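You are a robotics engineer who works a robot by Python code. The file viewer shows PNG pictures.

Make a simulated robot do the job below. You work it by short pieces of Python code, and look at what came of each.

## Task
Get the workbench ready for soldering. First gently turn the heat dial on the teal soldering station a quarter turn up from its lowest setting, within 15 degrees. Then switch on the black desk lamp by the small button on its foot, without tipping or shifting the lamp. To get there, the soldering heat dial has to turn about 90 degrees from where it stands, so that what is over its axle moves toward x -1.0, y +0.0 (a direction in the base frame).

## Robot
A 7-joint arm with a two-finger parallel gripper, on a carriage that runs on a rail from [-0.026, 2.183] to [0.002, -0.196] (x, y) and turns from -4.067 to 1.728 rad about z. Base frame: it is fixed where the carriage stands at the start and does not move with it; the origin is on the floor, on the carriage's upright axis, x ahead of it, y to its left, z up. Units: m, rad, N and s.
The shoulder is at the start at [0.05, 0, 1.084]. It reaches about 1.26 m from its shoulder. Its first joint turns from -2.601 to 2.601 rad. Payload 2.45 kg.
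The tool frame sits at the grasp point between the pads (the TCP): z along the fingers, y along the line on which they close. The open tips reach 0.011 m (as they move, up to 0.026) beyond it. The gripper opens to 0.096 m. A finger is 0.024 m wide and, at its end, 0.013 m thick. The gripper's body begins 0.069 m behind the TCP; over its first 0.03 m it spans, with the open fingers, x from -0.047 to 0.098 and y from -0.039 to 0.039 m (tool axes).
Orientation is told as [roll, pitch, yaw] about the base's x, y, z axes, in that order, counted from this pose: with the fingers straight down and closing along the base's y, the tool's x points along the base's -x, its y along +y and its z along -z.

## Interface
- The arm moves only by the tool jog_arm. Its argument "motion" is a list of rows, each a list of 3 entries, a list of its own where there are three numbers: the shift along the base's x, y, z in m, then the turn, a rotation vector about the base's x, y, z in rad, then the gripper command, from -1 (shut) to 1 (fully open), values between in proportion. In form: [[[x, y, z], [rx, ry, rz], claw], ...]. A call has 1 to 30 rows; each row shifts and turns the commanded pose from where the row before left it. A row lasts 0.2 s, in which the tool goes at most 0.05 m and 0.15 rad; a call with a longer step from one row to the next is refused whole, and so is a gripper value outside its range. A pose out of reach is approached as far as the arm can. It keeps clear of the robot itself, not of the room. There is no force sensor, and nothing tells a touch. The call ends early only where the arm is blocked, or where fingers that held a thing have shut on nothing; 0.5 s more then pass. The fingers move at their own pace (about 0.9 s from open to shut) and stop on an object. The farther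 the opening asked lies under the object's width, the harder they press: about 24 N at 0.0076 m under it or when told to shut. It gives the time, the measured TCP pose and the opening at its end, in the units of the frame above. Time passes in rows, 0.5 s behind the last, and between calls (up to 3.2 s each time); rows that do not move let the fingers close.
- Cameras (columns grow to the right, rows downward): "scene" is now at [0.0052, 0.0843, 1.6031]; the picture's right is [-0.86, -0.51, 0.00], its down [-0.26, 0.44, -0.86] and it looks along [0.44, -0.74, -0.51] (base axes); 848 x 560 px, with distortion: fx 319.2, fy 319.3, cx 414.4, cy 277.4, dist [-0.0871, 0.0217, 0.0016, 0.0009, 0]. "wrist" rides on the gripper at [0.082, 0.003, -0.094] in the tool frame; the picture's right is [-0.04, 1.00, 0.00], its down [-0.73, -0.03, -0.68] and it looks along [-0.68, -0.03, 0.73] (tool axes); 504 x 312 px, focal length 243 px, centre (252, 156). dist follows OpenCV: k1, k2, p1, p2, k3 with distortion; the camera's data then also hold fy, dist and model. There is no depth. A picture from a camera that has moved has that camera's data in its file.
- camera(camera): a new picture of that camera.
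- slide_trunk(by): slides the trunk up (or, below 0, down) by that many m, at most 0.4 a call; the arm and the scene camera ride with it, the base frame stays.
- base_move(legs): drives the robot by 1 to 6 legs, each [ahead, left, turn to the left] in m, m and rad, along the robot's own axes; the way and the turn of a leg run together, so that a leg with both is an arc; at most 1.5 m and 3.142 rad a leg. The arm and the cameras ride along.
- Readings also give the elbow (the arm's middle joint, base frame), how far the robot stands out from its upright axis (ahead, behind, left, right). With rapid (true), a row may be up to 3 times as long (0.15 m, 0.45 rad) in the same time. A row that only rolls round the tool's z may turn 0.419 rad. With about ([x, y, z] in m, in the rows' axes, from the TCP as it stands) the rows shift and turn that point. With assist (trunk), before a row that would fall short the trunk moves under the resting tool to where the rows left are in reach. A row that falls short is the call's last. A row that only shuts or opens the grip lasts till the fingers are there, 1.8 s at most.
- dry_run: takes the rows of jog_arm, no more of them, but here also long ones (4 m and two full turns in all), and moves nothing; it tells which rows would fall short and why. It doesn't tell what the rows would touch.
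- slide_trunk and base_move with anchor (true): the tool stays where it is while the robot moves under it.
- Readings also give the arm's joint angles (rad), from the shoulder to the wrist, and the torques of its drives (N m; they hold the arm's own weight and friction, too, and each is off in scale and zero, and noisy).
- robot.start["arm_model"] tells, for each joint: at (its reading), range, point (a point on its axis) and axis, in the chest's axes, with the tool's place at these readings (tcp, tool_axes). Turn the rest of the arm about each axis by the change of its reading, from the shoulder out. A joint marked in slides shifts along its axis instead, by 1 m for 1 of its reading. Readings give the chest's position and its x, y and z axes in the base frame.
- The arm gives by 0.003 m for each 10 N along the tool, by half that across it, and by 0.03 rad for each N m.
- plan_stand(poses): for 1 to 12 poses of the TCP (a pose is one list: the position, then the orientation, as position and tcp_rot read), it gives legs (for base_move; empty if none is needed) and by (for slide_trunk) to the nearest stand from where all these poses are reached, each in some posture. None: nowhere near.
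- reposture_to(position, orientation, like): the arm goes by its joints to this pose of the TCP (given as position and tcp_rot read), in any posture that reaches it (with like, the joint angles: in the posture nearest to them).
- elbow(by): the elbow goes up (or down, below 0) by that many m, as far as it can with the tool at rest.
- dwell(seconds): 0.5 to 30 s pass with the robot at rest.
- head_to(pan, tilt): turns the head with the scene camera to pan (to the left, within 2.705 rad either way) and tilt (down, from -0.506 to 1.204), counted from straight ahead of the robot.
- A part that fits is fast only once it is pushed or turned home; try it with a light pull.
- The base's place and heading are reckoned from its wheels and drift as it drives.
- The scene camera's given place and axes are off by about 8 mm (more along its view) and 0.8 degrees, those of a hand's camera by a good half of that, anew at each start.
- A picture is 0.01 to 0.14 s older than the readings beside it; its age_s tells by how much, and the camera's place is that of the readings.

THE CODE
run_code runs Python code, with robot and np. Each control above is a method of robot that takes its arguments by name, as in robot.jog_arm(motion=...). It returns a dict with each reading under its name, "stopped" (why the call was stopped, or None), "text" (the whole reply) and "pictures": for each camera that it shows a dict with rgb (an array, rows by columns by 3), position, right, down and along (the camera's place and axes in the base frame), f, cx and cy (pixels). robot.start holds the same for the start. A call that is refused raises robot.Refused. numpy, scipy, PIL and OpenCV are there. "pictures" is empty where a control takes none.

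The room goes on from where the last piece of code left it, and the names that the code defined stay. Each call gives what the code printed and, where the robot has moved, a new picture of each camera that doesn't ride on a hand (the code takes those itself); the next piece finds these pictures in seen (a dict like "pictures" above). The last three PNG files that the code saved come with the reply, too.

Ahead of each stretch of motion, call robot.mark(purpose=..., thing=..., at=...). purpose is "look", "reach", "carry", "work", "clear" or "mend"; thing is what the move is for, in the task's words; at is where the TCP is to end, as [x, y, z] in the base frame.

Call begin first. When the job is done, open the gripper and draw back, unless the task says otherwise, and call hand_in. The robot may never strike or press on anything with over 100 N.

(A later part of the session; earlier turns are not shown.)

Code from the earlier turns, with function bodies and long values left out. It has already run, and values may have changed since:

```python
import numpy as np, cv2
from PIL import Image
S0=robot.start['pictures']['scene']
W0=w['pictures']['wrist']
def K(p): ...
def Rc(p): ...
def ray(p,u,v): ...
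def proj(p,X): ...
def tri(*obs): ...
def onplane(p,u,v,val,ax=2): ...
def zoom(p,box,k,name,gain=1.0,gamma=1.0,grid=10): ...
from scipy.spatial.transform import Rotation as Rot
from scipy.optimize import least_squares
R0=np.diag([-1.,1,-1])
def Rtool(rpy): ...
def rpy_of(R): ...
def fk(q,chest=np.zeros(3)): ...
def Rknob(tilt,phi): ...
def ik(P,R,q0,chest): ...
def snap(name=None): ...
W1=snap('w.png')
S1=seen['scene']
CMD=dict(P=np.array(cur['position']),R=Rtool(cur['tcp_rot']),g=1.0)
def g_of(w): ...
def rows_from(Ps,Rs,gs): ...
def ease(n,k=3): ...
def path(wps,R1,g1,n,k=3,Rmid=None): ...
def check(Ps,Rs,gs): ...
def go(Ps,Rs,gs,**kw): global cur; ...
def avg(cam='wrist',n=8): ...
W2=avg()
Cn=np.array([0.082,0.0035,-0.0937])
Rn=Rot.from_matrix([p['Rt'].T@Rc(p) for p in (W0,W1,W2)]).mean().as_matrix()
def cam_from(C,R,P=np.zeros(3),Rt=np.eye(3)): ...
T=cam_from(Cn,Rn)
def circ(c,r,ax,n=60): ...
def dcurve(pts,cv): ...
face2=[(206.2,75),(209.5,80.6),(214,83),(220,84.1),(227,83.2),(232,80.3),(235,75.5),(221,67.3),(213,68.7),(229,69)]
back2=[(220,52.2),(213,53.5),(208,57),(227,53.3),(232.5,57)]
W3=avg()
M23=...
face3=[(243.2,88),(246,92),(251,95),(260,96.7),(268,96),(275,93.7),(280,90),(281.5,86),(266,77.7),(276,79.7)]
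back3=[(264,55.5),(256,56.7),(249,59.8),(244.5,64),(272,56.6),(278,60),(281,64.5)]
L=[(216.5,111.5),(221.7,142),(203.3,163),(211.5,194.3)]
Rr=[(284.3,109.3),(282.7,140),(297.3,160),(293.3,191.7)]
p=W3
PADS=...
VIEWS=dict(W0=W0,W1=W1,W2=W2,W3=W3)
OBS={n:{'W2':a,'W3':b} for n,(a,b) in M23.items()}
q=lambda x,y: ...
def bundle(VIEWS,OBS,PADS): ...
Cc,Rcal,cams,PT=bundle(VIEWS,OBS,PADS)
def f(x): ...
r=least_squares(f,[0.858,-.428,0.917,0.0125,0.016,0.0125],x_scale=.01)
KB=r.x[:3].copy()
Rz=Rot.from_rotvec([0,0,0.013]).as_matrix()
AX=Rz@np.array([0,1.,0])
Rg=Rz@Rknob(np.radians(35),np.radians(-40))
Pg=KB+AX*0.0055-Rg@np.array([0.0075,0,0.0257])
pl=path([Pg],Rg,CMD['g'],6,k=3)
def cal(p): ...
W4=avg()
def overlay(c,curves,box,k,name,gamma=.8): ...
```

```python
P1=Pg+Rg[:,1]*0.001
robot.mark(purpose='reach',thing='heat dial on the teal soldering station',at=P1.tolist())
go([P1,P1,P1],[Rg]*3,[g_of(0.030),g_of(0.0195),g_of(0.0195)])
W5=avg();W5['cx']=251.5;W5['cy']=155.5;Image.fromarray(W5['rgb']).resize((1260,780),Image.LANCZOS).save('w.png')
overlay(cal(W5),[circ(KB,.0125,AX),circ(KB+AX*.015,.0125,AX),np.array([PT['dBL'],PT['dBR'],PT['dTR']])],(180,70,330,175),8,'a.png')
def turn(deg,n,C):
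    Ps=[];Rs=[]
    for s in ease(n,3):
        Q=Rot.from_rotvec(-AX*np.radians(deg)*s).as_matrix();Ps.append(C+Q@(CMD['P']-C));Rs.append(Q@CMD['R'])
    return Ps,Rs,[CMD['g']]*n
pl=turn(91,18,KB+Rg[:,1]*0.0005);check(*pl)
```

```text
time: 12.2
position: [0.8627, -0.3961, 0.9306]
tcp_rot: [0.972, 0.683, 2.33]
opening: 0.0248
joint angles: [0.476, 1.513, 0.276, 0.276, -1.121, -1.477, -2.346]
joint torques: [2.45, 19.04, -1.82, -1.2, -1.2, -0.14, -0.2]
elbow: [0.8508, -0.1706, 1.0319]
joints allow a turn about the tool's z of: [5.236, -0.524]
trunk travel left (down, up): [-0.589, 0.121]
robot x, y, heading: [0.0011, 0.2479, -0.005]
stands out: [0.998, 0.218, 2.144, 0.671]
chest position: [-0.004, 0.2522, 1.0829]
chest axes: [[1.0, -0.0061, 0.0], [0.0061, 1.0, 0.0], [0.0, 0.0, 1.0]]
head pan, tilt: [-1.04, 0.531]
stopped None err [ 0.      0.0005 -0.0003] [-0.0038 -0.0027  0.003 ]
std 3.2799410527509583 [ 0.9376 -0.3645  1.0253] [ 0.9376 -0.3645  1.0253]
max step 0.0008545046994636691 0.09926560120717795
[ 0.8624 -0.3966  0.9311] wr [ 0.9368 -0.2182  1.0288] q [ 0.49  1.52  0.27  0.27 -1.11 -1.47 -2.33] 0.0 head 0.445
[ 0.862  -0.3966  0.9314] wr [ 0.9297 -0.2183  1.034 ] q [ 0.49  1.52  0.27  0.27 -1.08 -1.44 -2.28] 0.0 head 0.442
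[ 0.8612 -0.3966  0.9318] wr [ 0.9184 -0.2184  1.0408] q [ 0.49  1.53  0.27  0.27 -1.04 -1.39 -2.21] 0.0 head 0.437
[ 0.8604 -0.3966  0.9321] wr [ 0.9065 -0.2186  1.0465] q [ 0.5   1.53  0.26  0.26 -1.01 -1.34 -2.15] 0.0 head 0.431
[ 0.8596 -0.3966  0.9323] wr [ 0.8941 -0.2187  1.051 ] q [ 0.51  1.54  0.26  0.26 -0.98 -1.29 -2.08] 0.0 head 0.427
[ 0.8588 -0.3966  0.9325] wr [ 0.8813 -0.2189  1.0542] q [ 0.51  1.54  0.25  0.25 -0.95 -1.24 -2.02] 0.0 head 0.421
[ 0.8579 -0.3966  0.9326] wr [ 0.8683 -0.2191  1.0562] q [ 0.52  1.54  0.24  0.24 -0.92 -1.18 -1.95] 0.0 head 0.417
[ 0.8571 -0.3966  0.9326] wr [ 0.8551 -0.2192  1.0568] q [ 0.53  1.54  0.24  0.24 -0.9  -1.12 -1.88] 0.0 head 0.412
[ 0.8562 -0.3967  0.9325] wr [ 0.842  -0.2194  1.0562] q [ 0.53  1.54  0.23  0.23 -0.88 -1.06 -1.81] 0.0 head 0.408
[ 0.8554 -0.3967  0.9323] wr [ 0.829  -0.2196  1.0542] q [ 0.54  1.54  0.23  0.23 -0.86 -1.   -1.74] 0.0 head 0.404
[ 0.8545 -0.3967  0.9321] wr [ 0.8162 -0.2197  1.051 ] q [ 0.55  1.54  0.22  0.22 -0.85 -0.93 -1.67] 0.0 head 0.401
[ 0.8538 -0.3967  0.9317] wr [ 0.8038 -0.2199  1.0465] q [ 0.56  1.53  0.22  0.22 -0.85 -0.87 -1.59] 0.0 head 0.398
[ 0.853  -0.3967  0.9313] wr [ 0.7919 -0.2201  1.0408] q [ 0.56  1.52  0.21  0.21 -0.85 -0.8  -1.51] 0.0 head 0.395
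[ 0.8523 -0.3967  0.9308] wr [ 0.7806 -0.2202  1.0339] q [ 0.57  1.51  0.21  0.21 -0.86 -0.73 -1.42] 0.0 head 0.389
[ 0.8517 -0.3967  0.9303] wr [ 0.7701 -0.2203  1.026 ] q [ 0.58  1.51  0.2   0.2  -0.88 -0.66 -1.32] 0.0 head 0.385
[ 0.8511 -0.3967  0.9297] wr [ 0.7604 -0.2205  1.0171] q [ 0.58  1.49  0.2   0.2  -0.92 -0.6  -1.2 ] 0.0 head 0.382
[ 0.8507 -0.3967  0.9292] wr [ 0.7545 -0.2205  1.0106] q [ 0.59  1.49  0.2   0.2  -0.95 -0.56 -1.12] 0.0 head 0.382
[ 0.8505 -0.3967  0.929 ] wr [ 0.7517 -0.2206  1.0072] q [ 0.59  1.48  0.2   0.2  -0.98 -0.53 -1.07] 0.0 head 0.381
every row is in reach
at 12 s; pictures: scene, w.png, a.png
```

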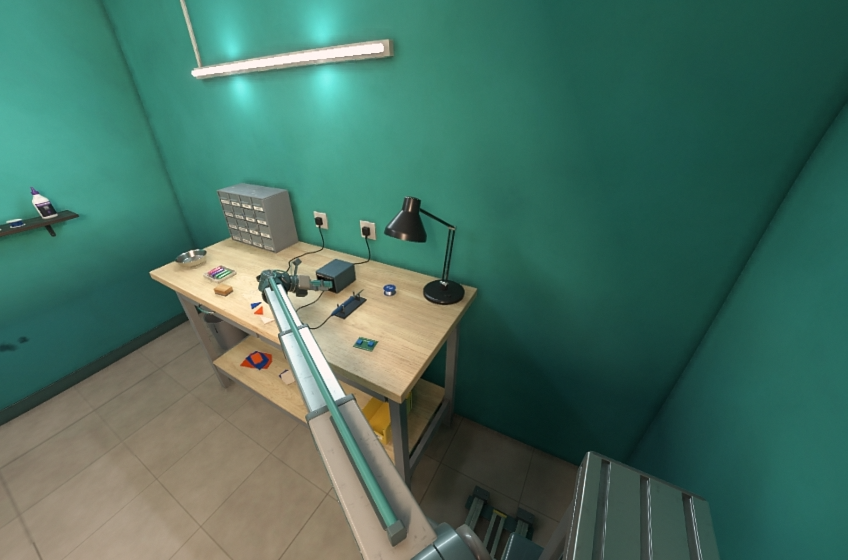

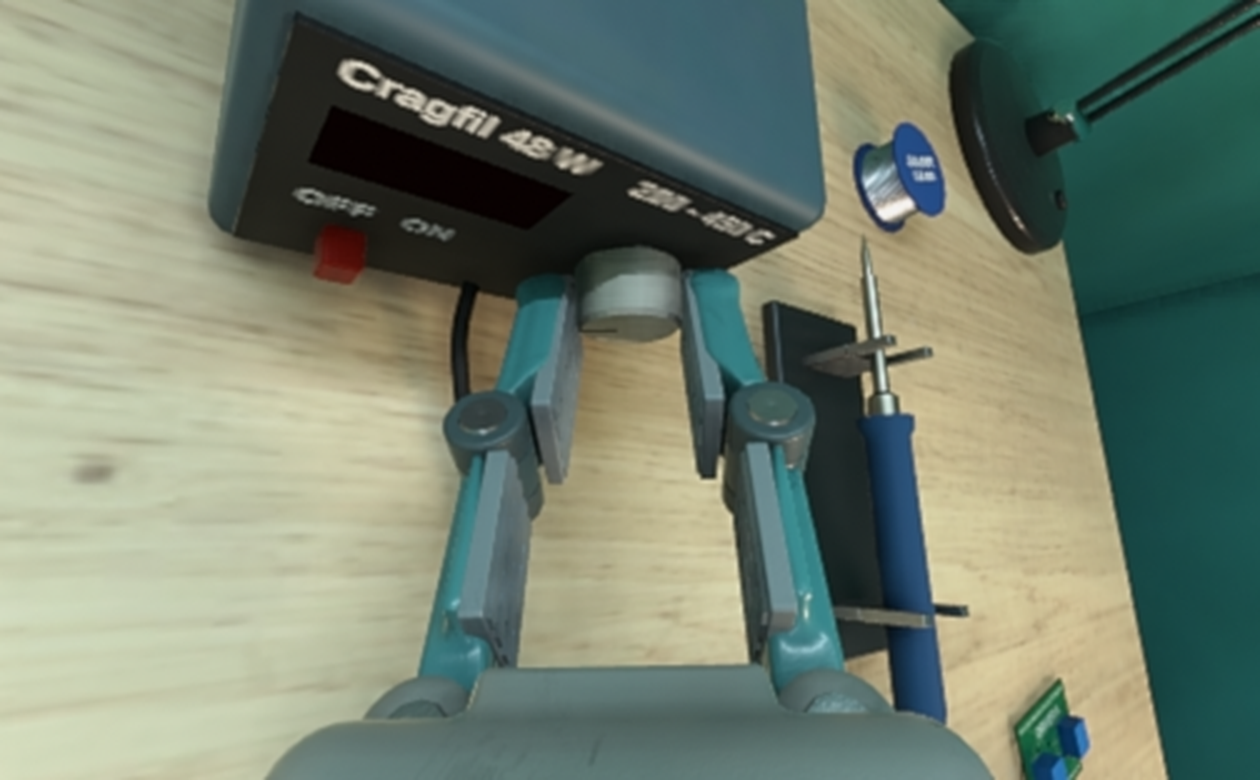

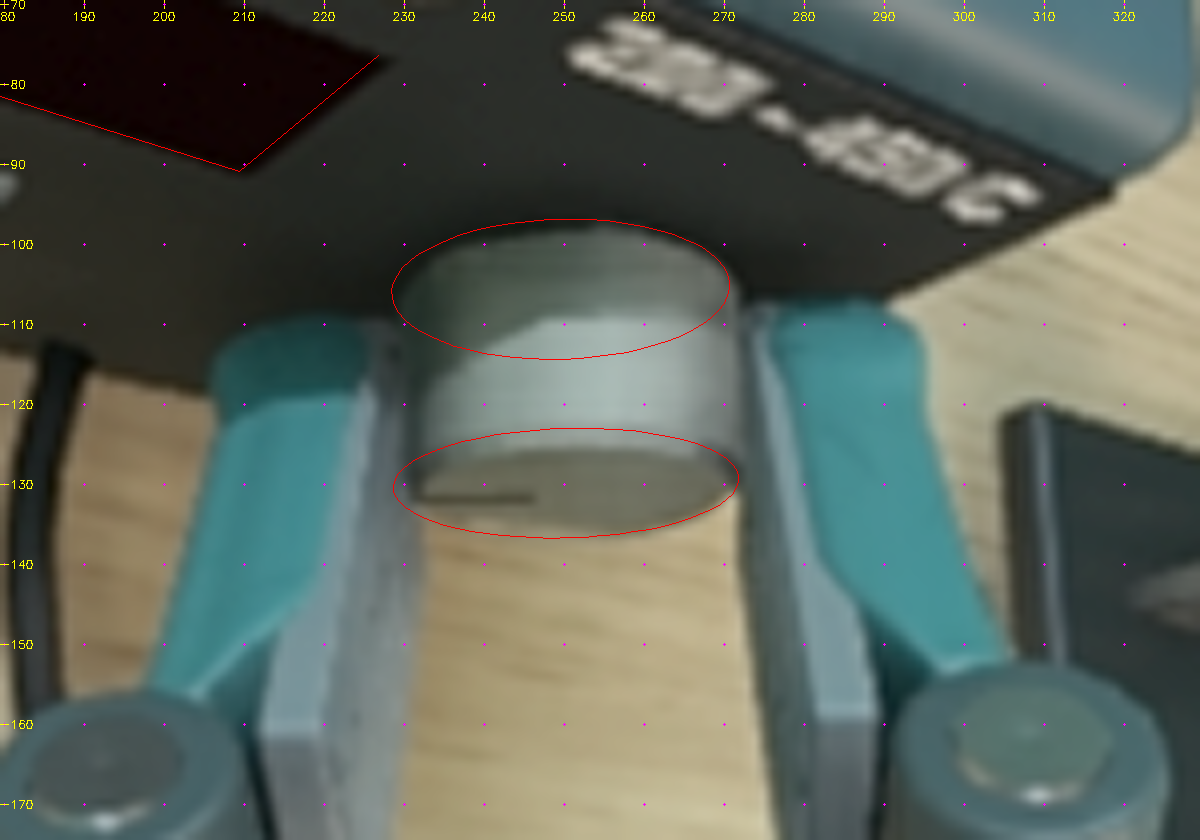

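```python
robot.mark(purpose='work',thing='heat dial on the teal soldering station',at=pl[0][-1].tolist())
go(*pl)
def shot(name='w.png'):
    p=avg();p['cx']=251.5;p['cy']=155.5;Image.fromarray(p['rgb']).resize((1260,780),Image.LANCZOS).save(name);return p
W6=shot()
overlay(cal(W6),[circ(KB,.0125,AX),circ(KB+AX*.015,.0125,AX),np.array([PT['dBL'],PT['dBR'],PT['dTR']])],(180,70,330,175),8,'a.png')
```

```text
time: 16.3
position: [0.8503, -0.3972, 0.9296]
tcp_rot: [-1.14, 0.54, 0.745]
opening: 0.0248
joint angles: [0.583, 1.482, 0.195, 0.195, -0.981, -0.532, -1.063]
joint torques: [1.43, 17.3, -2.3, -2.28, -0.6, 0.7, -0.26]
elbow: [0.6662, -0.1657, 1.0174]
joints allow a turn about the tool's z of: [4.014, -1.92]
trunk travel left (down, up): [-0.589, 0.121]
robot x, y, heading: [0.0011, 0.248, -0.005]
stands out: [0.893, 0.219, 2.144, 0.671]
chest position: [-0.004, 0.2522, 1.0829]
chest axes: [[1.0, -0.0061, 0.0], [0.0061, 1.0, 0.0001], [0.0, -0.0001, 1.0]]
head pan, tilt: [-1.04, 0.531]
stopped None err [-0.0002 -0.0005  0.0006] [-0.0015 -0.0035  0.0007]
std 6.327275949327337 [ 0.7544 -0.3683  1.0017] [ 0.7544 -0.3683  1.0017]
at 16 s; pictures: scene, w.png, a.png
```

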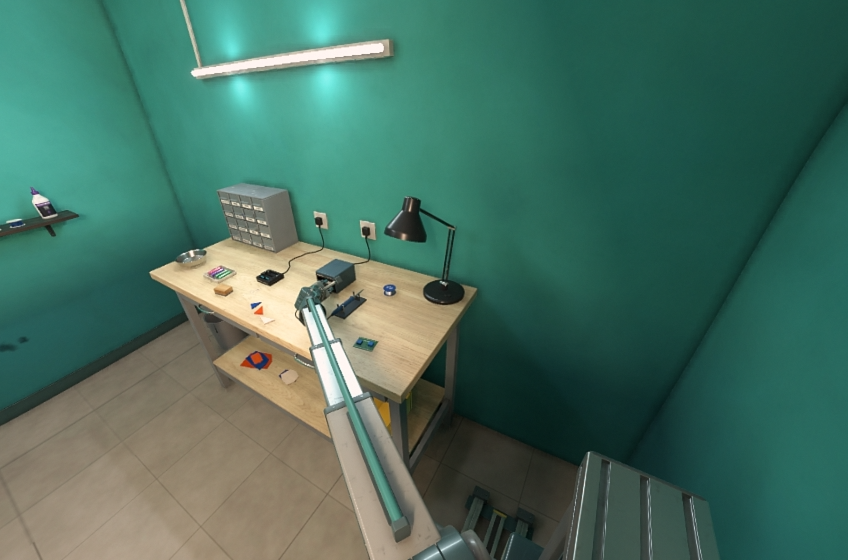

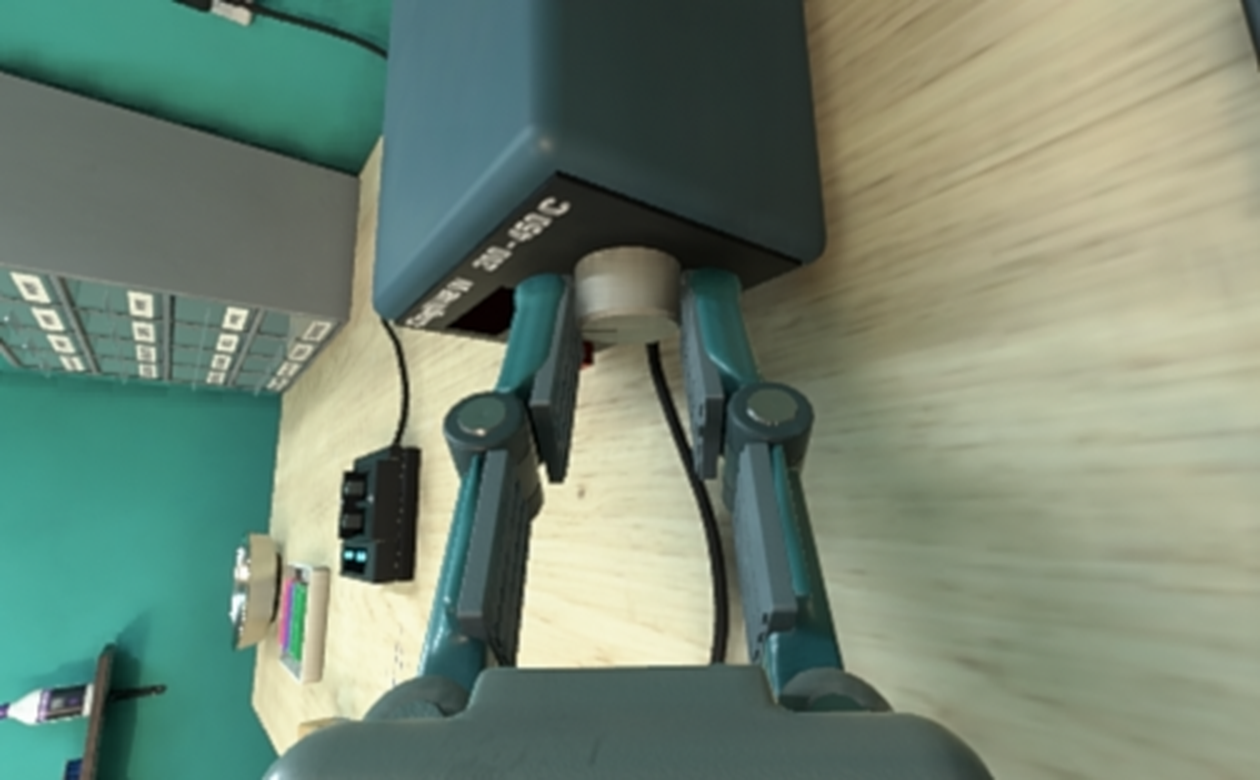

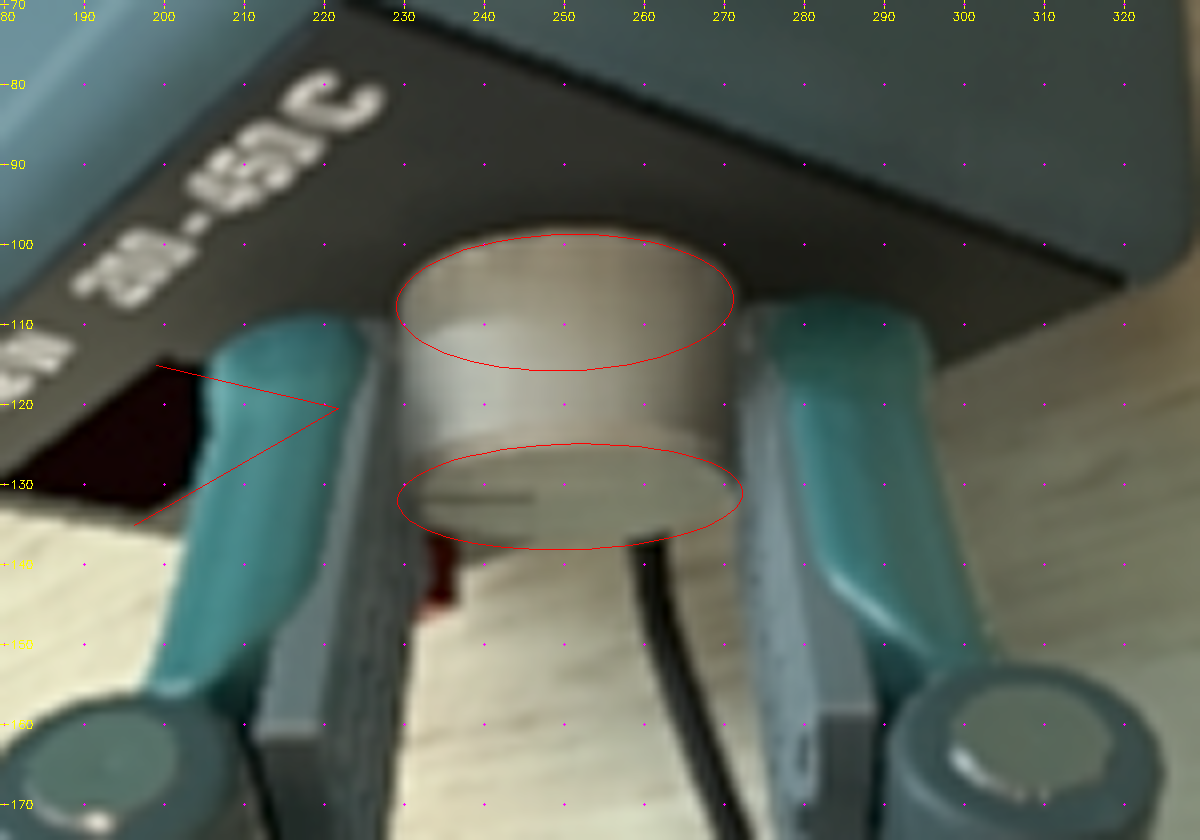

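```python
zoom(W3,(370,0,504,100),9,'a.png',gamma=.55)
zoom(W5,(370,0,504,110),9,'b.png',gamma=.55)
# correct scene camera mount from wrist-measured points
SO=[(S0,(454.3,321.7),PT['corner']+[0,0,.004]),(S1,(476.7,288.3),PT['corner']+[0,0,.004]),(S0,(351.7,321.3),PT['spooltop']),(S1,(389,287.3),PT['spooltop']),(S0,(313,398),PT['pcb']),(S1,(365.5,344),PT['pcb']),(S0,(281.3,318.3),KB+AX*.015),(S1,(327.7,284.8),KB+AX*.015),(S0,(324,335.3),PT['stand2']),(S1,(366,299),PT['stand2']),(S0,(417,332),PT['button']),(S1,(447,294.7),PT['button'])]
def scam(p,x):
    c=dict(p);M=Rc(p)@Rot.from_rotvec(x[3:]).as_matrix();c.update(position=p['position']+x[:3],right=M[:,0],down=M[:,1],along=M[:,2]);return c
rs=least_squares(lambda x:np.r_[np.ravel([proj(scam(p,x),X)[0]-uv for p,uv,X in SO]),x[:3]/.01,x[3:]/.014],np.zeros(6),x_scale=.01);print(rs.x,rs.fun.round(1))
A,B=scam(S0,rs.x),scam(S1,rs.x)
for n,a,b in [('headtop',(362.5,226),(412,197.8)),('joint',(372,237.5),(419,209)),('elbow',(421.5,254),(451.7,228)),('rimC',(355,273),(404.5,236.5)),('pivot',(413,317),(443,282))]:
    print(n,tri((A,*a),(B,*b)))
print('pivot w',tri((cams['W0'],252.5,223.5),(cams['W3'],*q(1062,91))))
print('foot c',onplane(cams['W0'],252.5,207,0.897))
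for uv in [(1228,2),(1188,2)]: print(onplane(cams['W3'],*q(*uv),0.45,0))
```

```text
[-0.0042  0.013   0.0083 -0.0125 -0.0068  0.0137] [-0.3 -0.1 -0.3 -0.3  0.1  0.2  0.1  0.3 -0.7 -0.3 -0.5 -0.3 -0.9  0.1
 -0.4  0.3  0.2 -0.2  0.3 -0.4  1.5  0.4  0.9  0.5 -0.4  1.3  0.8 -0.9
 -0.5  1. ]
headtop (array([ 0.4779, -0.4608,  1.323 ]), [0.0003978890877879477, 0.00039788908778771775])
joint (array([ 0.4658, -0.4796,  1.2858]), [0.001597172964545364, 0.0015971729645451046])
elbow (array([ 0.4484, -0.7011,  1.1453]), [0.0011724951376792102, 0.001172495137679196])
rimC (array([ 0.4824, -0.4187,  1.2116]), [0.0005607903997415485, 0.00056079039974141])
pivot (array([ 0.4427, -0.6287,  0.9433]), [0.0003165423383822009, 0.00031654233838230374])
pivot w (array([ 0.4539, -0.649 ,  0.9247]), [0.0014849070480467267, 0.0014849070480465328])
foot c [ 0.4455 -0.6497  0.897 ]
[ 0.45   -0.6558  1.0152]
[ 0.45   -0.6696  0.9981]
at 16 s; pictures: a.png, b.png
```

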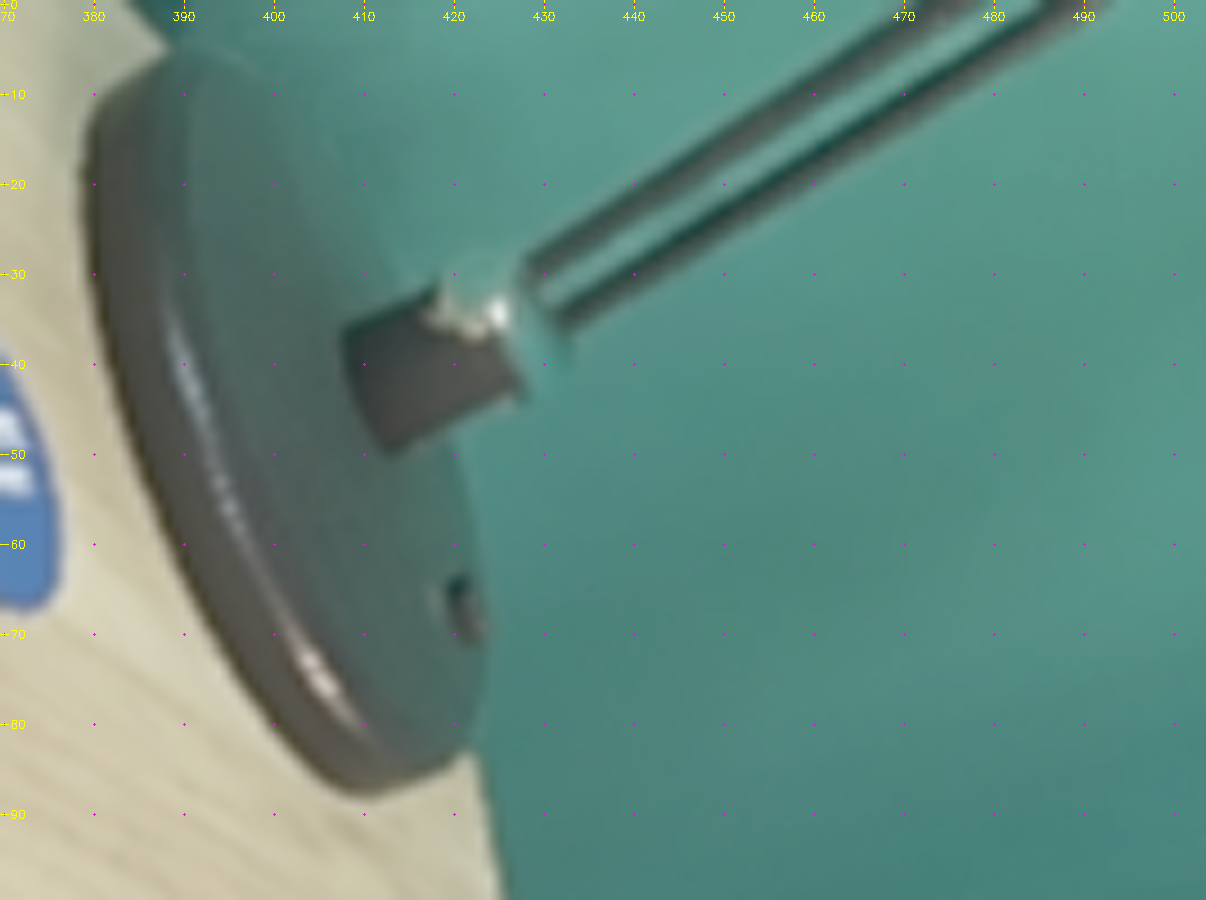

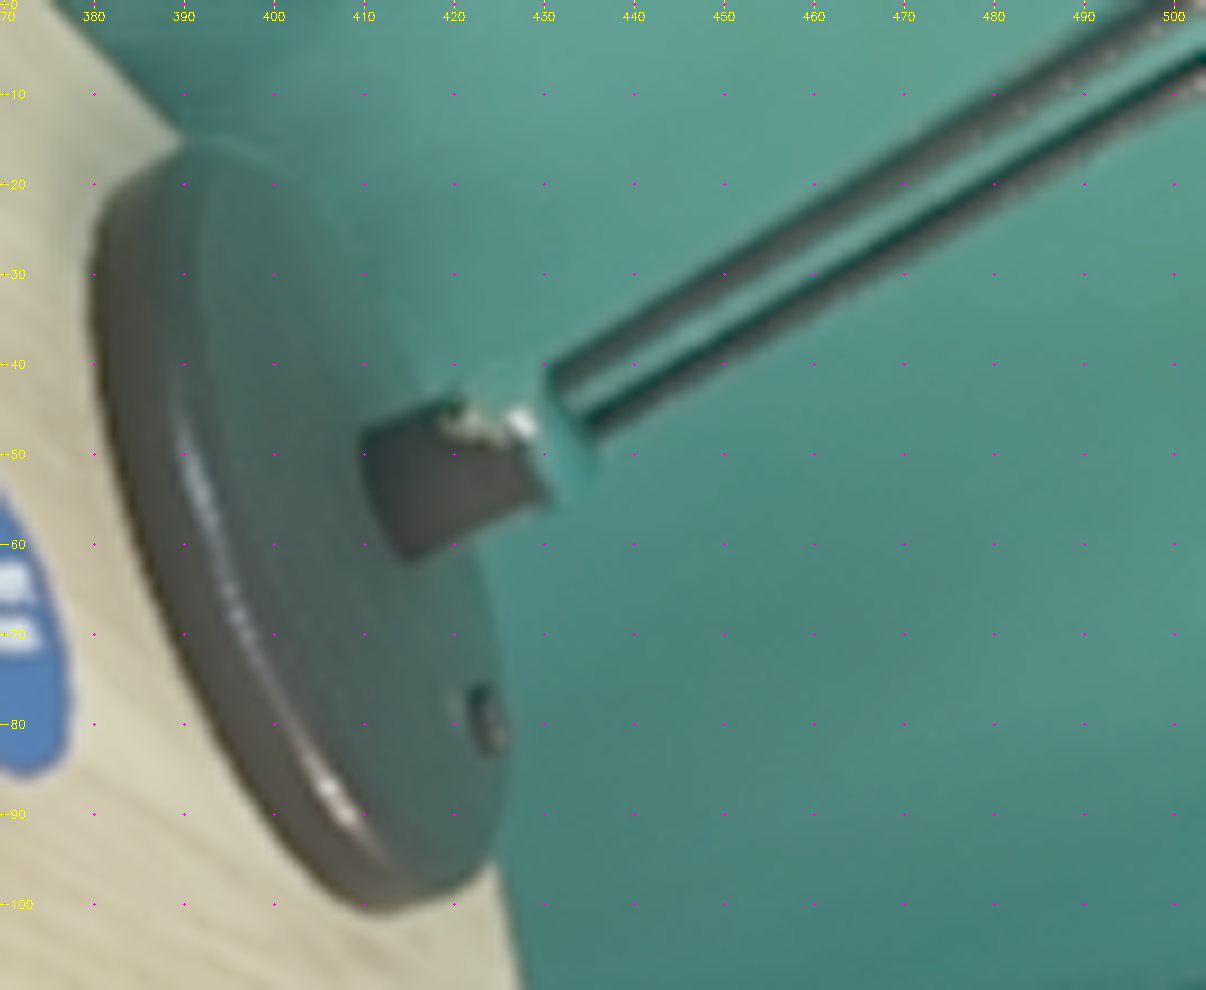

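```python
P0=CMD['P'].copy();Rk=CMD['R'].copy();go_=g_of(0.038)
Ps=[P0,P0,P0]+[P0+AX*a+[0,0,b] for a,b in[(.006,.001),(.017,.004),(.033,.012),(.048,.022),(.056,.028)]]
robot.mark(purpose='clear',thing='heat dial on the teal soldering station',at=Ps[-1].tolist())
go(Ps,[Rk]*len(Ps),[go_]*len(Ps))
W7=shot()
overlay(cal(W7),[circ(KB,.0125,AX),circ(KB+AX*.015,.0125,AX),np.array([PT['dBL'],PT['dBR'],PT['dTR']])],(210,30,330,115),10,'a.png')
```

```text
time: 18.8
position: [0.8506, -0.3402, 0.9589]
tcp_rot: [-1.14, 0.54, 0.745]
opening: 0.0375
joint angles: [0.527, 1.513, 0.18, 0.18, -0.984, -0.597, -1.054]
joint torques: [2.06, 16.41, -2.23, -2.13, -0.68, 0.3, -0.23]
elbow: [0.6654, -0.1142, 1.0434]
joints allow a turn about the tool's z of: [4.014, -1.92]
trunk travel left (down, up): [-0.589, 0.121]
robot x, y, heading: [0.0011, 0.2479, -0.005]
stands out: [0.896, 0.218, 2.144, 0.66]
chest position: [-0.004, 0.2522, 1.0829]
chest axes: [[1.0, -0.0061, 0.0], [0.0061, 1.0, 0.0], [0.0, 0.0, 1.0]]
head pan, tilt: [-1.04, 0.531]
stopped None err [0.0008 0.0005 0.0019] [-0.0015 -0.0035  0.0007]
std 6.679206608214557 [ 0.7539 -0.3101  1.0311] [ 0.7539 -0.3101  1.0311]
at 19 s; pictures: scene, w.png, a.png
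```

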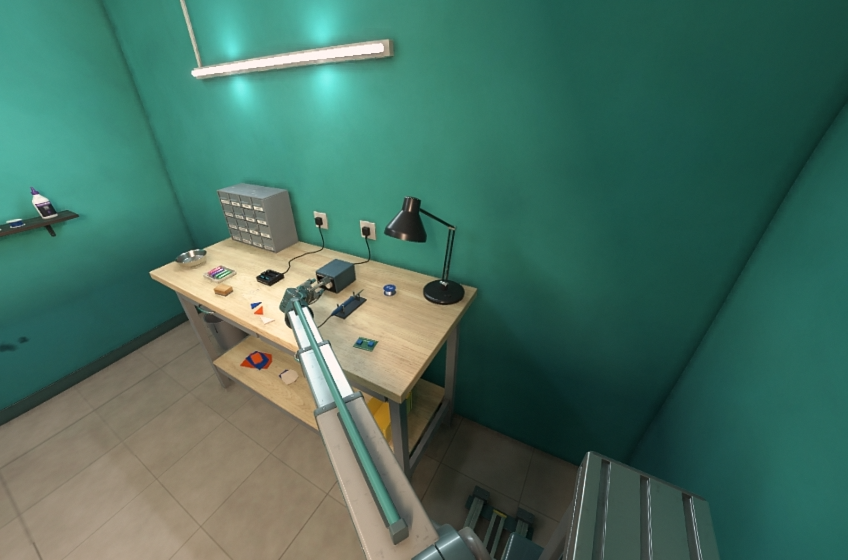

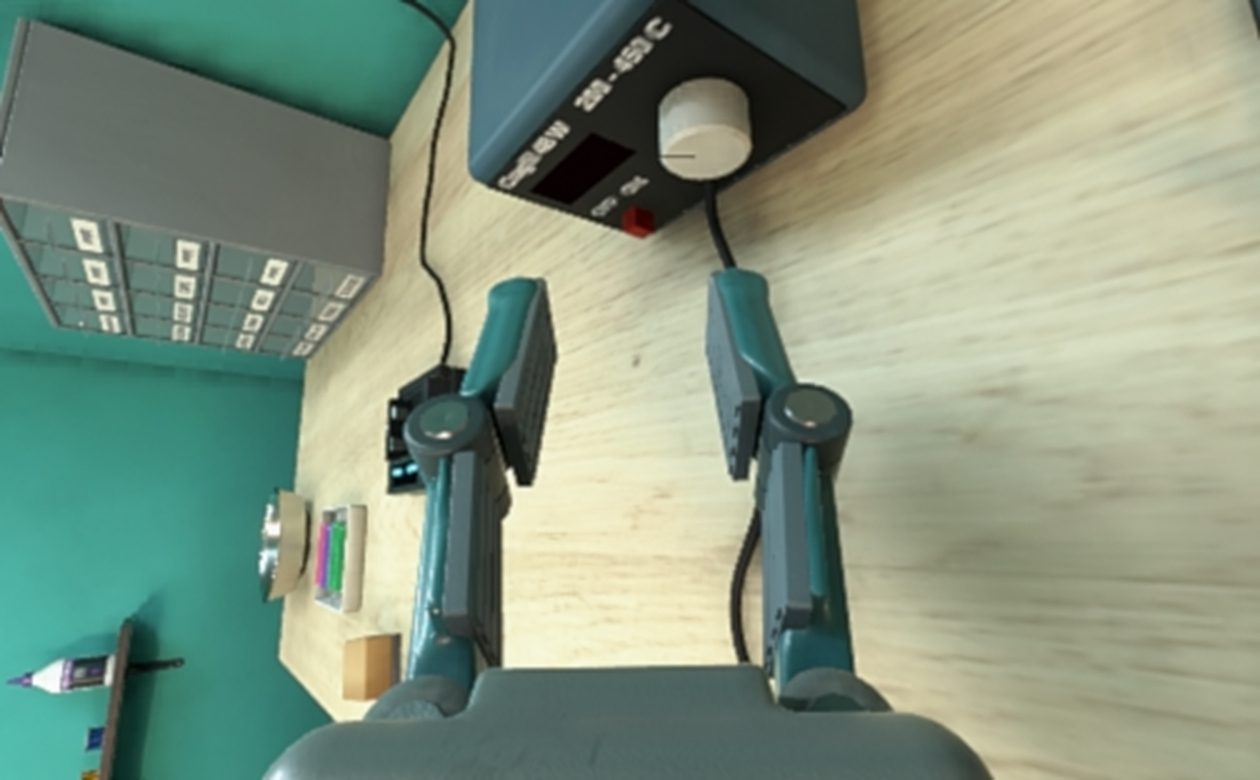

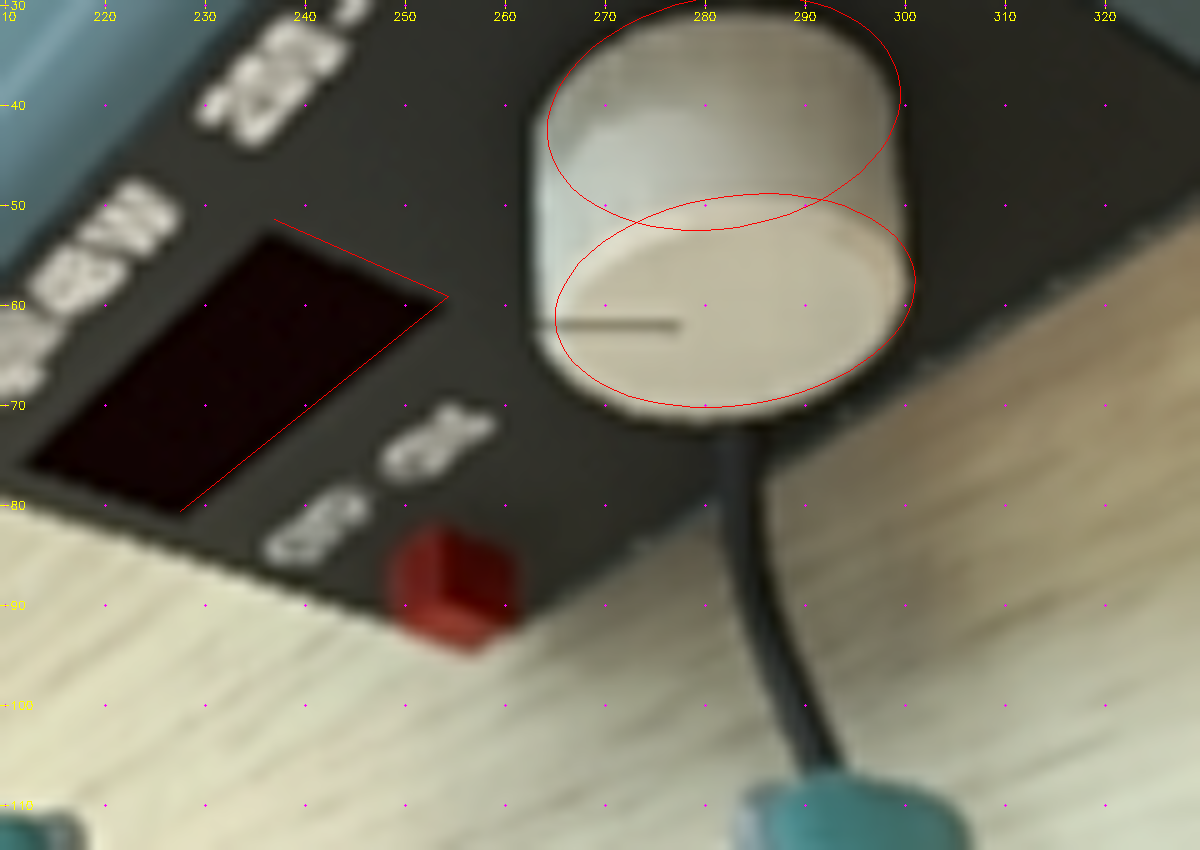

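```python
def pang(c,a,b):
    d=onplane(c,*b,-0.4122,1)-onplane(c,*a,-0.4122,1);return np.degrees(np.arctan2(-d[0],d[2]))
a0=pang(cams['W3'],(258.2,88.5),(244.8,88.4));a1=pang(cal(W7),(277.5,62.15),(264,62.0));print(a0,a1,a1-a0)
HEAD=np.array([0.475,-0.42,1.23])
def Rbtn(yaw,tilt): return Rot.from_rotvec([0,0,yaw]).as_matrix()@Rot.from_rotvec([0,-tilt,0]).as_matrix()@R0
Rb=Rbtn(np.radians(-30),np.radians(20));print(Rb)
BT=np.array([0.412,-0.612,0.902])
TIP=np.array([0.009,0,0.025])
Pst=BT-Rb@TIP+np.array([-0.03,0.035,0.05]);print(Pst)
pl=path([[0.74,-0.29,1.005],[0.52,-0.25,1.0],[0.37,-0.33,0.99],[0.345,-0.46,0.985],Pst],Rb,-1,23)
check(*pl)
```

```text
-125.38881768847321 -34.08163632682255 91.30718136165066
[[-0.8138  0.5     0.2962]
 [ 0.4698  0.866  -0.171 ]
 [-0.342   0.     -0.9397]]
[ 0.3819 -0.577   0.9786]
max step 0.03930920404445321 0.09046135896877688
[ 0.8397 -0.3358  0.9625] wr [ 0.7431 -0.1595  1.0434] q [ 0.53  1.52  0.18  0.18 -0.96 -0.62 -1.06] 0.0 head 0.35
[ 0.8193 -0.3258  0.9733] wr [ 0.7274 -0.1497  1.0595] q [ 0.53  1.54  0.17  0.17 -0.91 -0.66 -1.05] 0.0 head 0.332
[ 0.7884 -0.3112  0.9882] wr [ 0.703  -0.1359  1.0827] q [ 0.53  1.57  0.15  0.15 -0.85 -0.72 -1.04] 0.0 head 0.308
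[ 0.7566 -0.297   1.0004] wr [ 0.6775 -0.1235  1.1032] q [ 0.54  1.6   0.14  0.14 -0.79 -0.78 -1.02] 0.0 head 0.287
[ 0.7235 -0.2834  1.0084] wr [ 0.6502 -0.1126  1.1196] q [ 0.54  1.62  0.12  0.12 -0.74 -0.84 -1.  ] 0.0 head 0.271
[ 0.6889 -0.2711  1.012 ] wr [ 0.6211 -0.1037  1.1316] q [ 0.55  1.64  0.11  0.11 -0.69 -0.89 -0.97] 0.0 head 0.261
[ 0.6531 -0.2606  1.0122] wr [ 0.5902 -0.0976  1.1402] q [ 0.57  1.66  0.09  0.09 -0.64 -0.93 -0.94] 0.0 head 0.256
[ 0.6163 -0.2528  1.01  ] wr [ 0.5578 -0.0948  1.1462] q [ 0.6   1.67  0.08  0.08 -0.58 -0.97 -0.92] 0.0 head 0.256
[ 0.5787 -0.2484  1.0063] wr [ 0.524  -0.0963  1.1504] q [ 0.63  1.68  0.07  0.07 -0.52 -1.   -0.91] 0.0 head 0.26
[ 0.5405 -0.2482  1.0021] wr [ 0.489  -0.1025  1.1539] q [ 0.68  1.7   0.06  0.06 -0.45 -1.03 -0.9 ] 0.0 head 0.267
[ 0.502  -0.2528  0.9984] wr [ 0.453  -0.1143  1.1576] q [ 0.73  1.71  0.05  0.05 -0.38 -1.06 -0.91] 0.0 head 0.275
[ 0.4641 -0.2628  0.9955] wr [ 0.417  -0.1321  1.1616] q [ 0.8   1.72  0.04  0.04 -0.3  -1.08 -0.92] 0.0 head 0.27
[ 0.4286 -0.2783  0.9933] wr [ 0.3829 -0.1558  1.1659] q [ 0.88  1.73  0.04  0.04 -0.22 -1.12 -0.95] 0.0 head 0.262
[ 0.3975 -0.2994  0.9916] wr [ 0.3523 -0.1856  1.1702] q [ 0.96  1.73  0.04  0.04 -0.14 -1.15 -0.97] 0.0 head 0.252
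[ 0.3725 -0.3263  0.9902] wr [ 0.3273 -0.2216  1.1743] q [ 1.04  1.74  0.05  0.05 -0.07 -1.19 -0.98] 0.0 head 0.241
[ 0.3553 -0.3589  0.9888] wr [ 0.3093 -0.2635  1.1778] q [ 1.1   1.73  0.06  0.06 -0.01 -1.22 -0.98] 0.0 head 0.226
[ 0.3457 -0.3954  0.9875] wr [ 0.2983 -0.3097  1.1807] q [ 1.15  1.73  0.08  0.08  0.04 -1.26 -0.97] 0.0 head 0.211
[ 0.3431 -0.4337  0.9861] wr [ 0.2935 -0.3577  1.1828] q [ 1.19  1.72  0.1   0.1   0.08 -1.3  -0.94] 0.0 head 0.197
[ 0.3467 -0.4715  0.9845] wr [ 0.2944 -0.4054  1.184 ] q [ 1.21  1.71  0.13  0.13  0.12 -1.33 -0.9 ] 0.0 head 0.187
[ 0.3556 -0.5077  0.9826] wr [ 0.2999 -0.4513  1.1842] q [ 1.22  1.71  0.15  0.15  0.16 -1.37 -0.84] 0.0 head 0.184
[ 0.3679 -0.5426  0.9806] wr [ 0.3082 -0.496   1.1836] q [ 1.23  1.7   0.17  0.17  0.19 -1.4  -0.78] 0.0 head 0.189
[ 0.3771 -0.5655  0.9793] wr [ 0.3145 -0.5253  1.1827] q [ 1.24  1.69  0.18  0.18  0.22 -1.42 -0.74] 0.0 head 0.193
[ 0.3819 -0.577   0.9786] wr [ 0.3177 -0.5399  1.1821] q [ 1.24  1.69  0.19  0.19  0.23 -1.42 -0.72] 0.0 head 0.196
every row is in reach
at 19 s; pictures: scene
```

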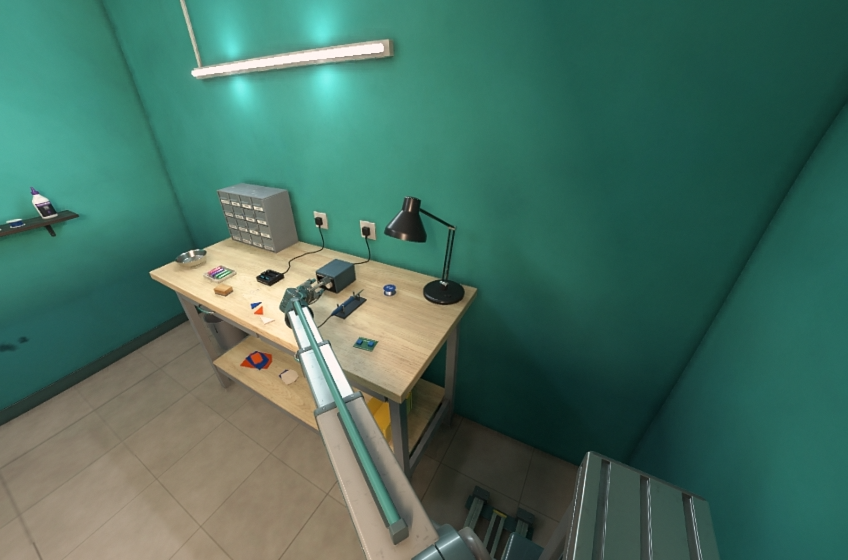

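```python
Pst=BT-Rb@TIP+np.array([-0.018,0.018,0.05])
pl=path([[0.74,-0.29,1.005],[0.52,-0.25,1.0],[0.36,-0.33,0.99],[0.335,-0.46,0.985],Pst],Rb,-1,23)
print(robot.dry_run(motion=rows_from(*pl))['text'])
robot.mark(purpose='reach',thing='small button on the foot of the black desk lamp',at=Pst.tolist())
go(*pl)
W8=shot()
overlay(cal(W8),[circ(BT,.008,[0,0,1])],(180,40,330,150),8,'a.png',gamma=.6)
```

```text
every row is in reach
time: 23.9
position: [0.3923, -0.5914, 0.9778]
tcp_rot: [0.003, -0.347, -0.526]
opening: 0.0
joint angles: [1.227, 1.684, 0.201, 0.201, 0.229, -1.422, -0.714]
joint torques: [1.93, 16.3, 4.98, 4.24, 0.07, 0.21, -0.19]
elbow: [0.2974, -0.4588, 1.1718]
joints allow a turn about the tool's z of: [3.665, -2.269]
trunk travel left (down, up): [-0.589, 0.121]
robot x, y, heading: [0.0011, 0.2479, -0.005]
stands out: [0.425, 0.219, 2.144, 0.872]
chest position: [-0.004, 0.2523, 1.0829]
chest axes: [[1.0, -0.0061, 0.0], [0.0061, 1.0, 0.0], [0.0, 0.0, 1.0]]
head pan, tilt: [-1.04, 0.531]
stopped None err [-0.0016  0.0026 -0.0008] [ 0.0035  0.0004 -0.0014]
std 3.7246754666504875 [ 0.3015 -0.5346  1.0369] [ 0.3015 -0.5346  1.0369]
at 24 s; pictures: scene, w.png, a.png
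```

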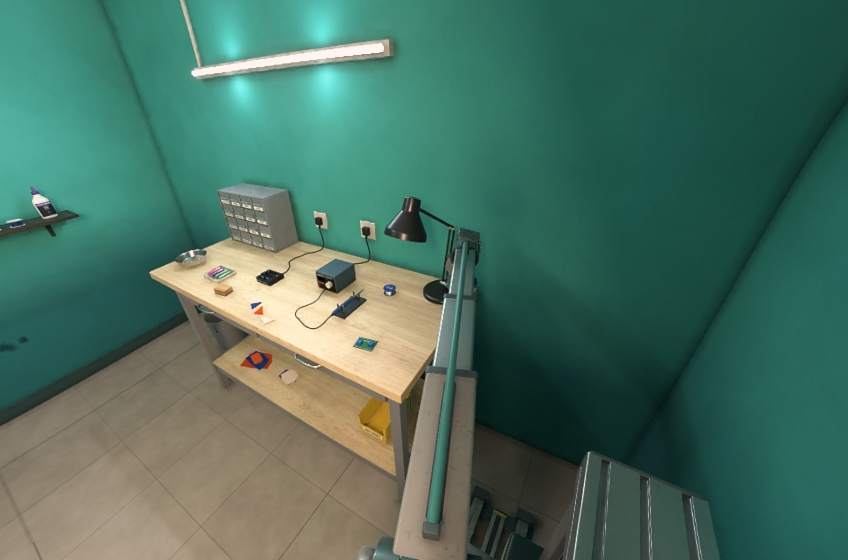

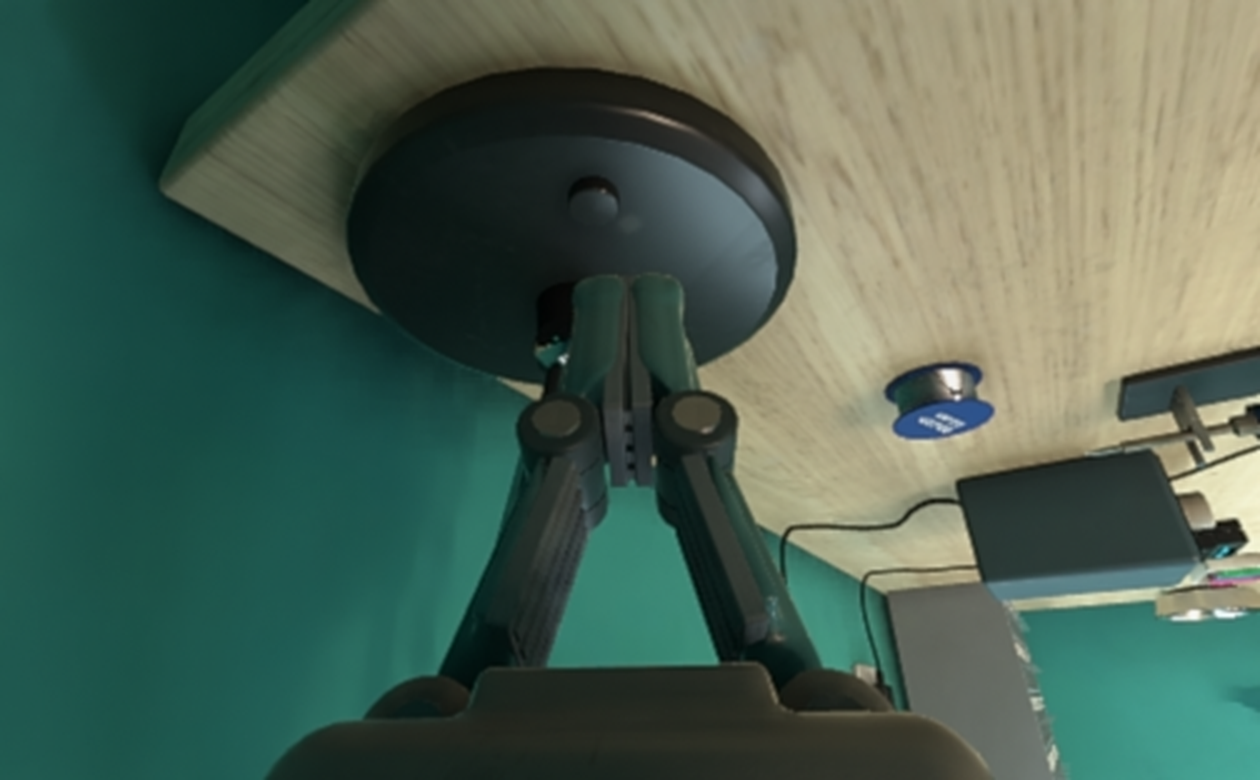

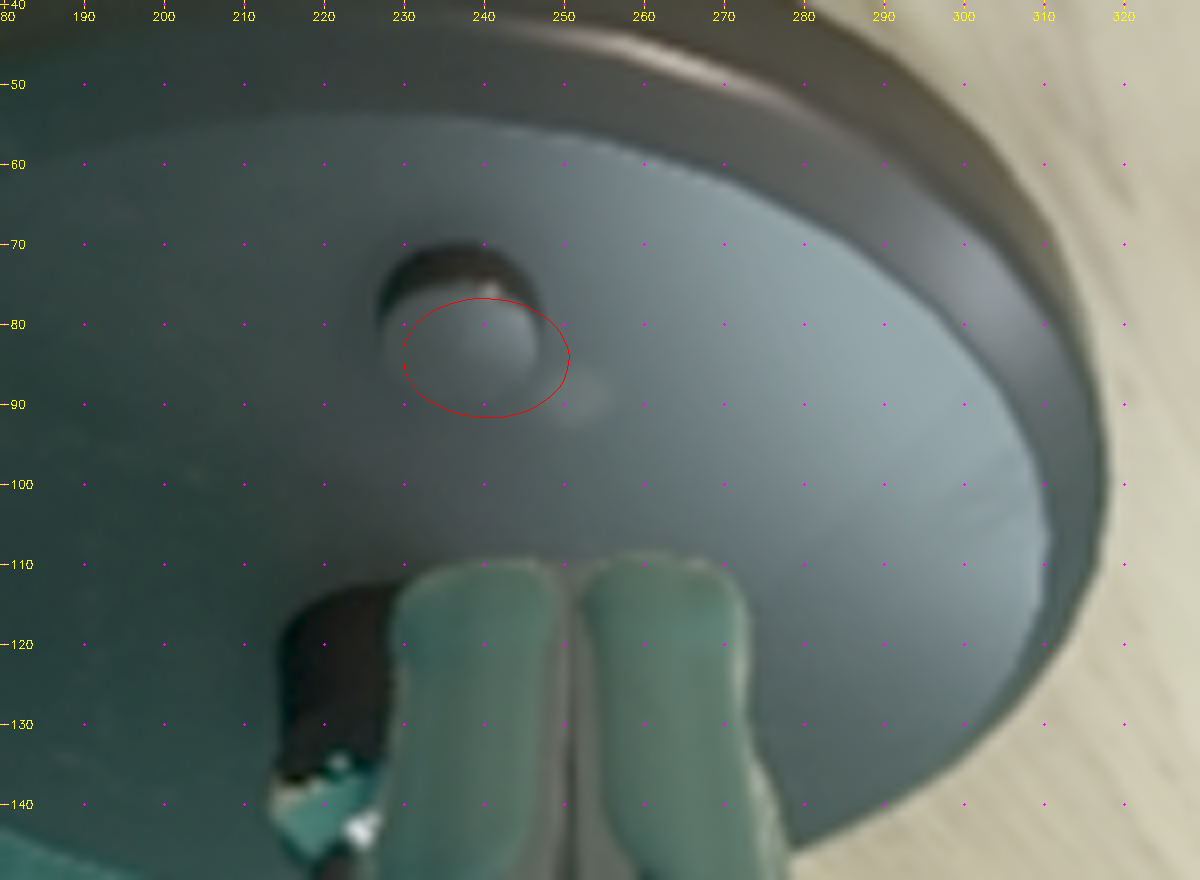

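```python
print(W8['Rt'].T@(W8['position']-W8['tcp']))
V=dict(VIEWS);V['W8']=W8;V['W5']=W5
O={k:dict(v) for k,v in OBS.items()}
O['button']={'W0':(273.3,196.5),'W3':(422.3,66.7),'W5':(424.9,79),'W8':(237,82.3)}
O['corner']['W8']=q(160,189);O['spooltop']['W8']=q(943,419);O['spooltop']['W5']=q(920,168);O['spoolbase']['W8']=q(933,385)
O['dBR']['W5']=(210.3,91);O['dTR']['W5']=(228.3,77);O['pTR']['W5']=(318.8,92.5);O['knot']['W5']=q(93,472)
O['postbase']={'W0':(252.3,210),'W3':(410.5,43),'W5':(412.5,55)}
C2,R2,cams2,PT2=bundle(V,O,PADS)
for n in('button','corner','spoolbase','spooltop','postbase','knot'):print(n,PT2[n],[ (v,(proj(cams2[v],PT2[n])[0]-uv).round(1)) for v,uv in O[n].items()])
c8=cams2['W8'];c8['rgb']=W8['rgb']
# foot bottom rim & top rim circles from W0 and W8
b8=[q(*u) for u in[(560,67),(480,76),(420,100),(640,77),(710,106),(765,158)]];b0=[(252,169.7),(235,172),(222,178),(270,171.8),(284,178)]
t8=[(230,53.7),(250,56),(270,62),(290,73.3),(305,90),(310.5,106),(200,55.5)];t0=[(252,180),(270,182),(283,188),(293,201),(235,182.7),(252,229.3),(280,222.5),(225,223)]
def f(x):
    cb=circ([x[0],x[1],x[2]],x[3],[0,0,1],120);ct=circ([x[0],x[1],x[4]],x[5],[0,0,1],120)
    return np.r_[dcurve(b8,proj(c8,cb)),dcurve(b0,proj(cams2['W0'],cb)),dcurve(t8,proj(c8,ct)),dcurve(t0,proj(cams2['W0'],ct))]
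rf=least_squares(f,[.445,-.65,.877,.08,.897,.074],x_scale=.01);print(rf.x,rf.fun.round(1))
B=PT2['button']
overlay(c8,[circ(B,.0077,[0,0,1]),circ(B-[0,0,.005],.0077,[0,0,1])],(205,55,285,125),14,'a.png',gamma=.6)
Tc=cam_from(C2,R2);print('tip edge',[onplane(Tc,251,109.3,x,0) for x in(.0116,.010)])
```

```text
[ 0.0806  0.0038 -0.092 ]
dC [ 0.0056  0.0003 -0.0013] dR [-0.0005 -0.0015  0.0035] pad [0.0116 0.0112 0.0418 0.0005 0.0034] [0.0108 0.021  0.0254] rms 0.3803320082624115
[[ 0.0009  0.0007 -0.001  -0.0038 -0.002   0.0002]
 [-0.0002 -0.0002  0.0002 -0.0005 -0.0003 -0.001 ]
 [-0.0006  0.0002 -0.0003  0.0002  0.0003 -0.001 ]
 [ 0.0002 -0.0001  0.0005 -0.0003  0.001   0.0003]
 [ 0.0002  0.     -0.0003  0.0003 -0.0002 -0.0009]
 [ 0.0002 -0.      0.0001  0.0001  0.0004  0.0012]]
button [ 0.4089 -0.6126  0.9016] [('W0', array([-0.1, -0.3])), ('W3', array([ 0.1, -0.1])), ('W5', array([ 0.1, -0.2])), ('W8', array([ 0.2, -0. ]))]
corner [ 0.3413 -0.748   0.8755] [('W0', array([0.1, 0.2])), ('W1', array([-0.3, -0.1])), ('W8', array([ 0.1, -0.2]))]
spoolbase [ 0.6466 -0.5467  0.8798] [('W0', array([0.1, 0.2])), ('W1', array([ 0.3, -0.5])), ('W2', array([-0. , -0.1])), ('W8', array([-0.1,  0. ]))]
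spooltop [ 0.6465 -0.5467  0.901 ] [('W0', array([0. , 0.3])), ('W1', array([0.1, 0.1])), ('W3', array([ 0.3, -0.1])), ('W8', array([-0.3,  0.1])), ('W5', array([-0.4,  0.4]))]
postbase [ 0.4499 -0.6494  0.8998] [('W0', array([ 0.3, -0.2])), ('W3', array([-0.1, -0. ])), ('W5', array([ 0.1, -0.3]))]
knot [ 0.9497 -0.3786  0.8799] [('W2', array([ 0.1, -0.1])), ('W3', array([-0.1, -0.1])), ('W5', array([0. , 0.1]))]
[ 0.4477 -0.6489  0.8796  0.0828  0.897   0.0752] [0.  0.2 0.5 0.3 0.3 0.6 0.2 0.2 0.7 0.2 0.6 0.4 0.1 0.  0.1 0.  1.  0.3
 0.5 0.7 0.2 0.7 0.2 0.1 0.8 0. ]
tip edge [array([0.0116, 0.0004, 0.0266]), array([0.01  , 0.0003, 0.0292])]
at 24 s; pictures: a.png
```

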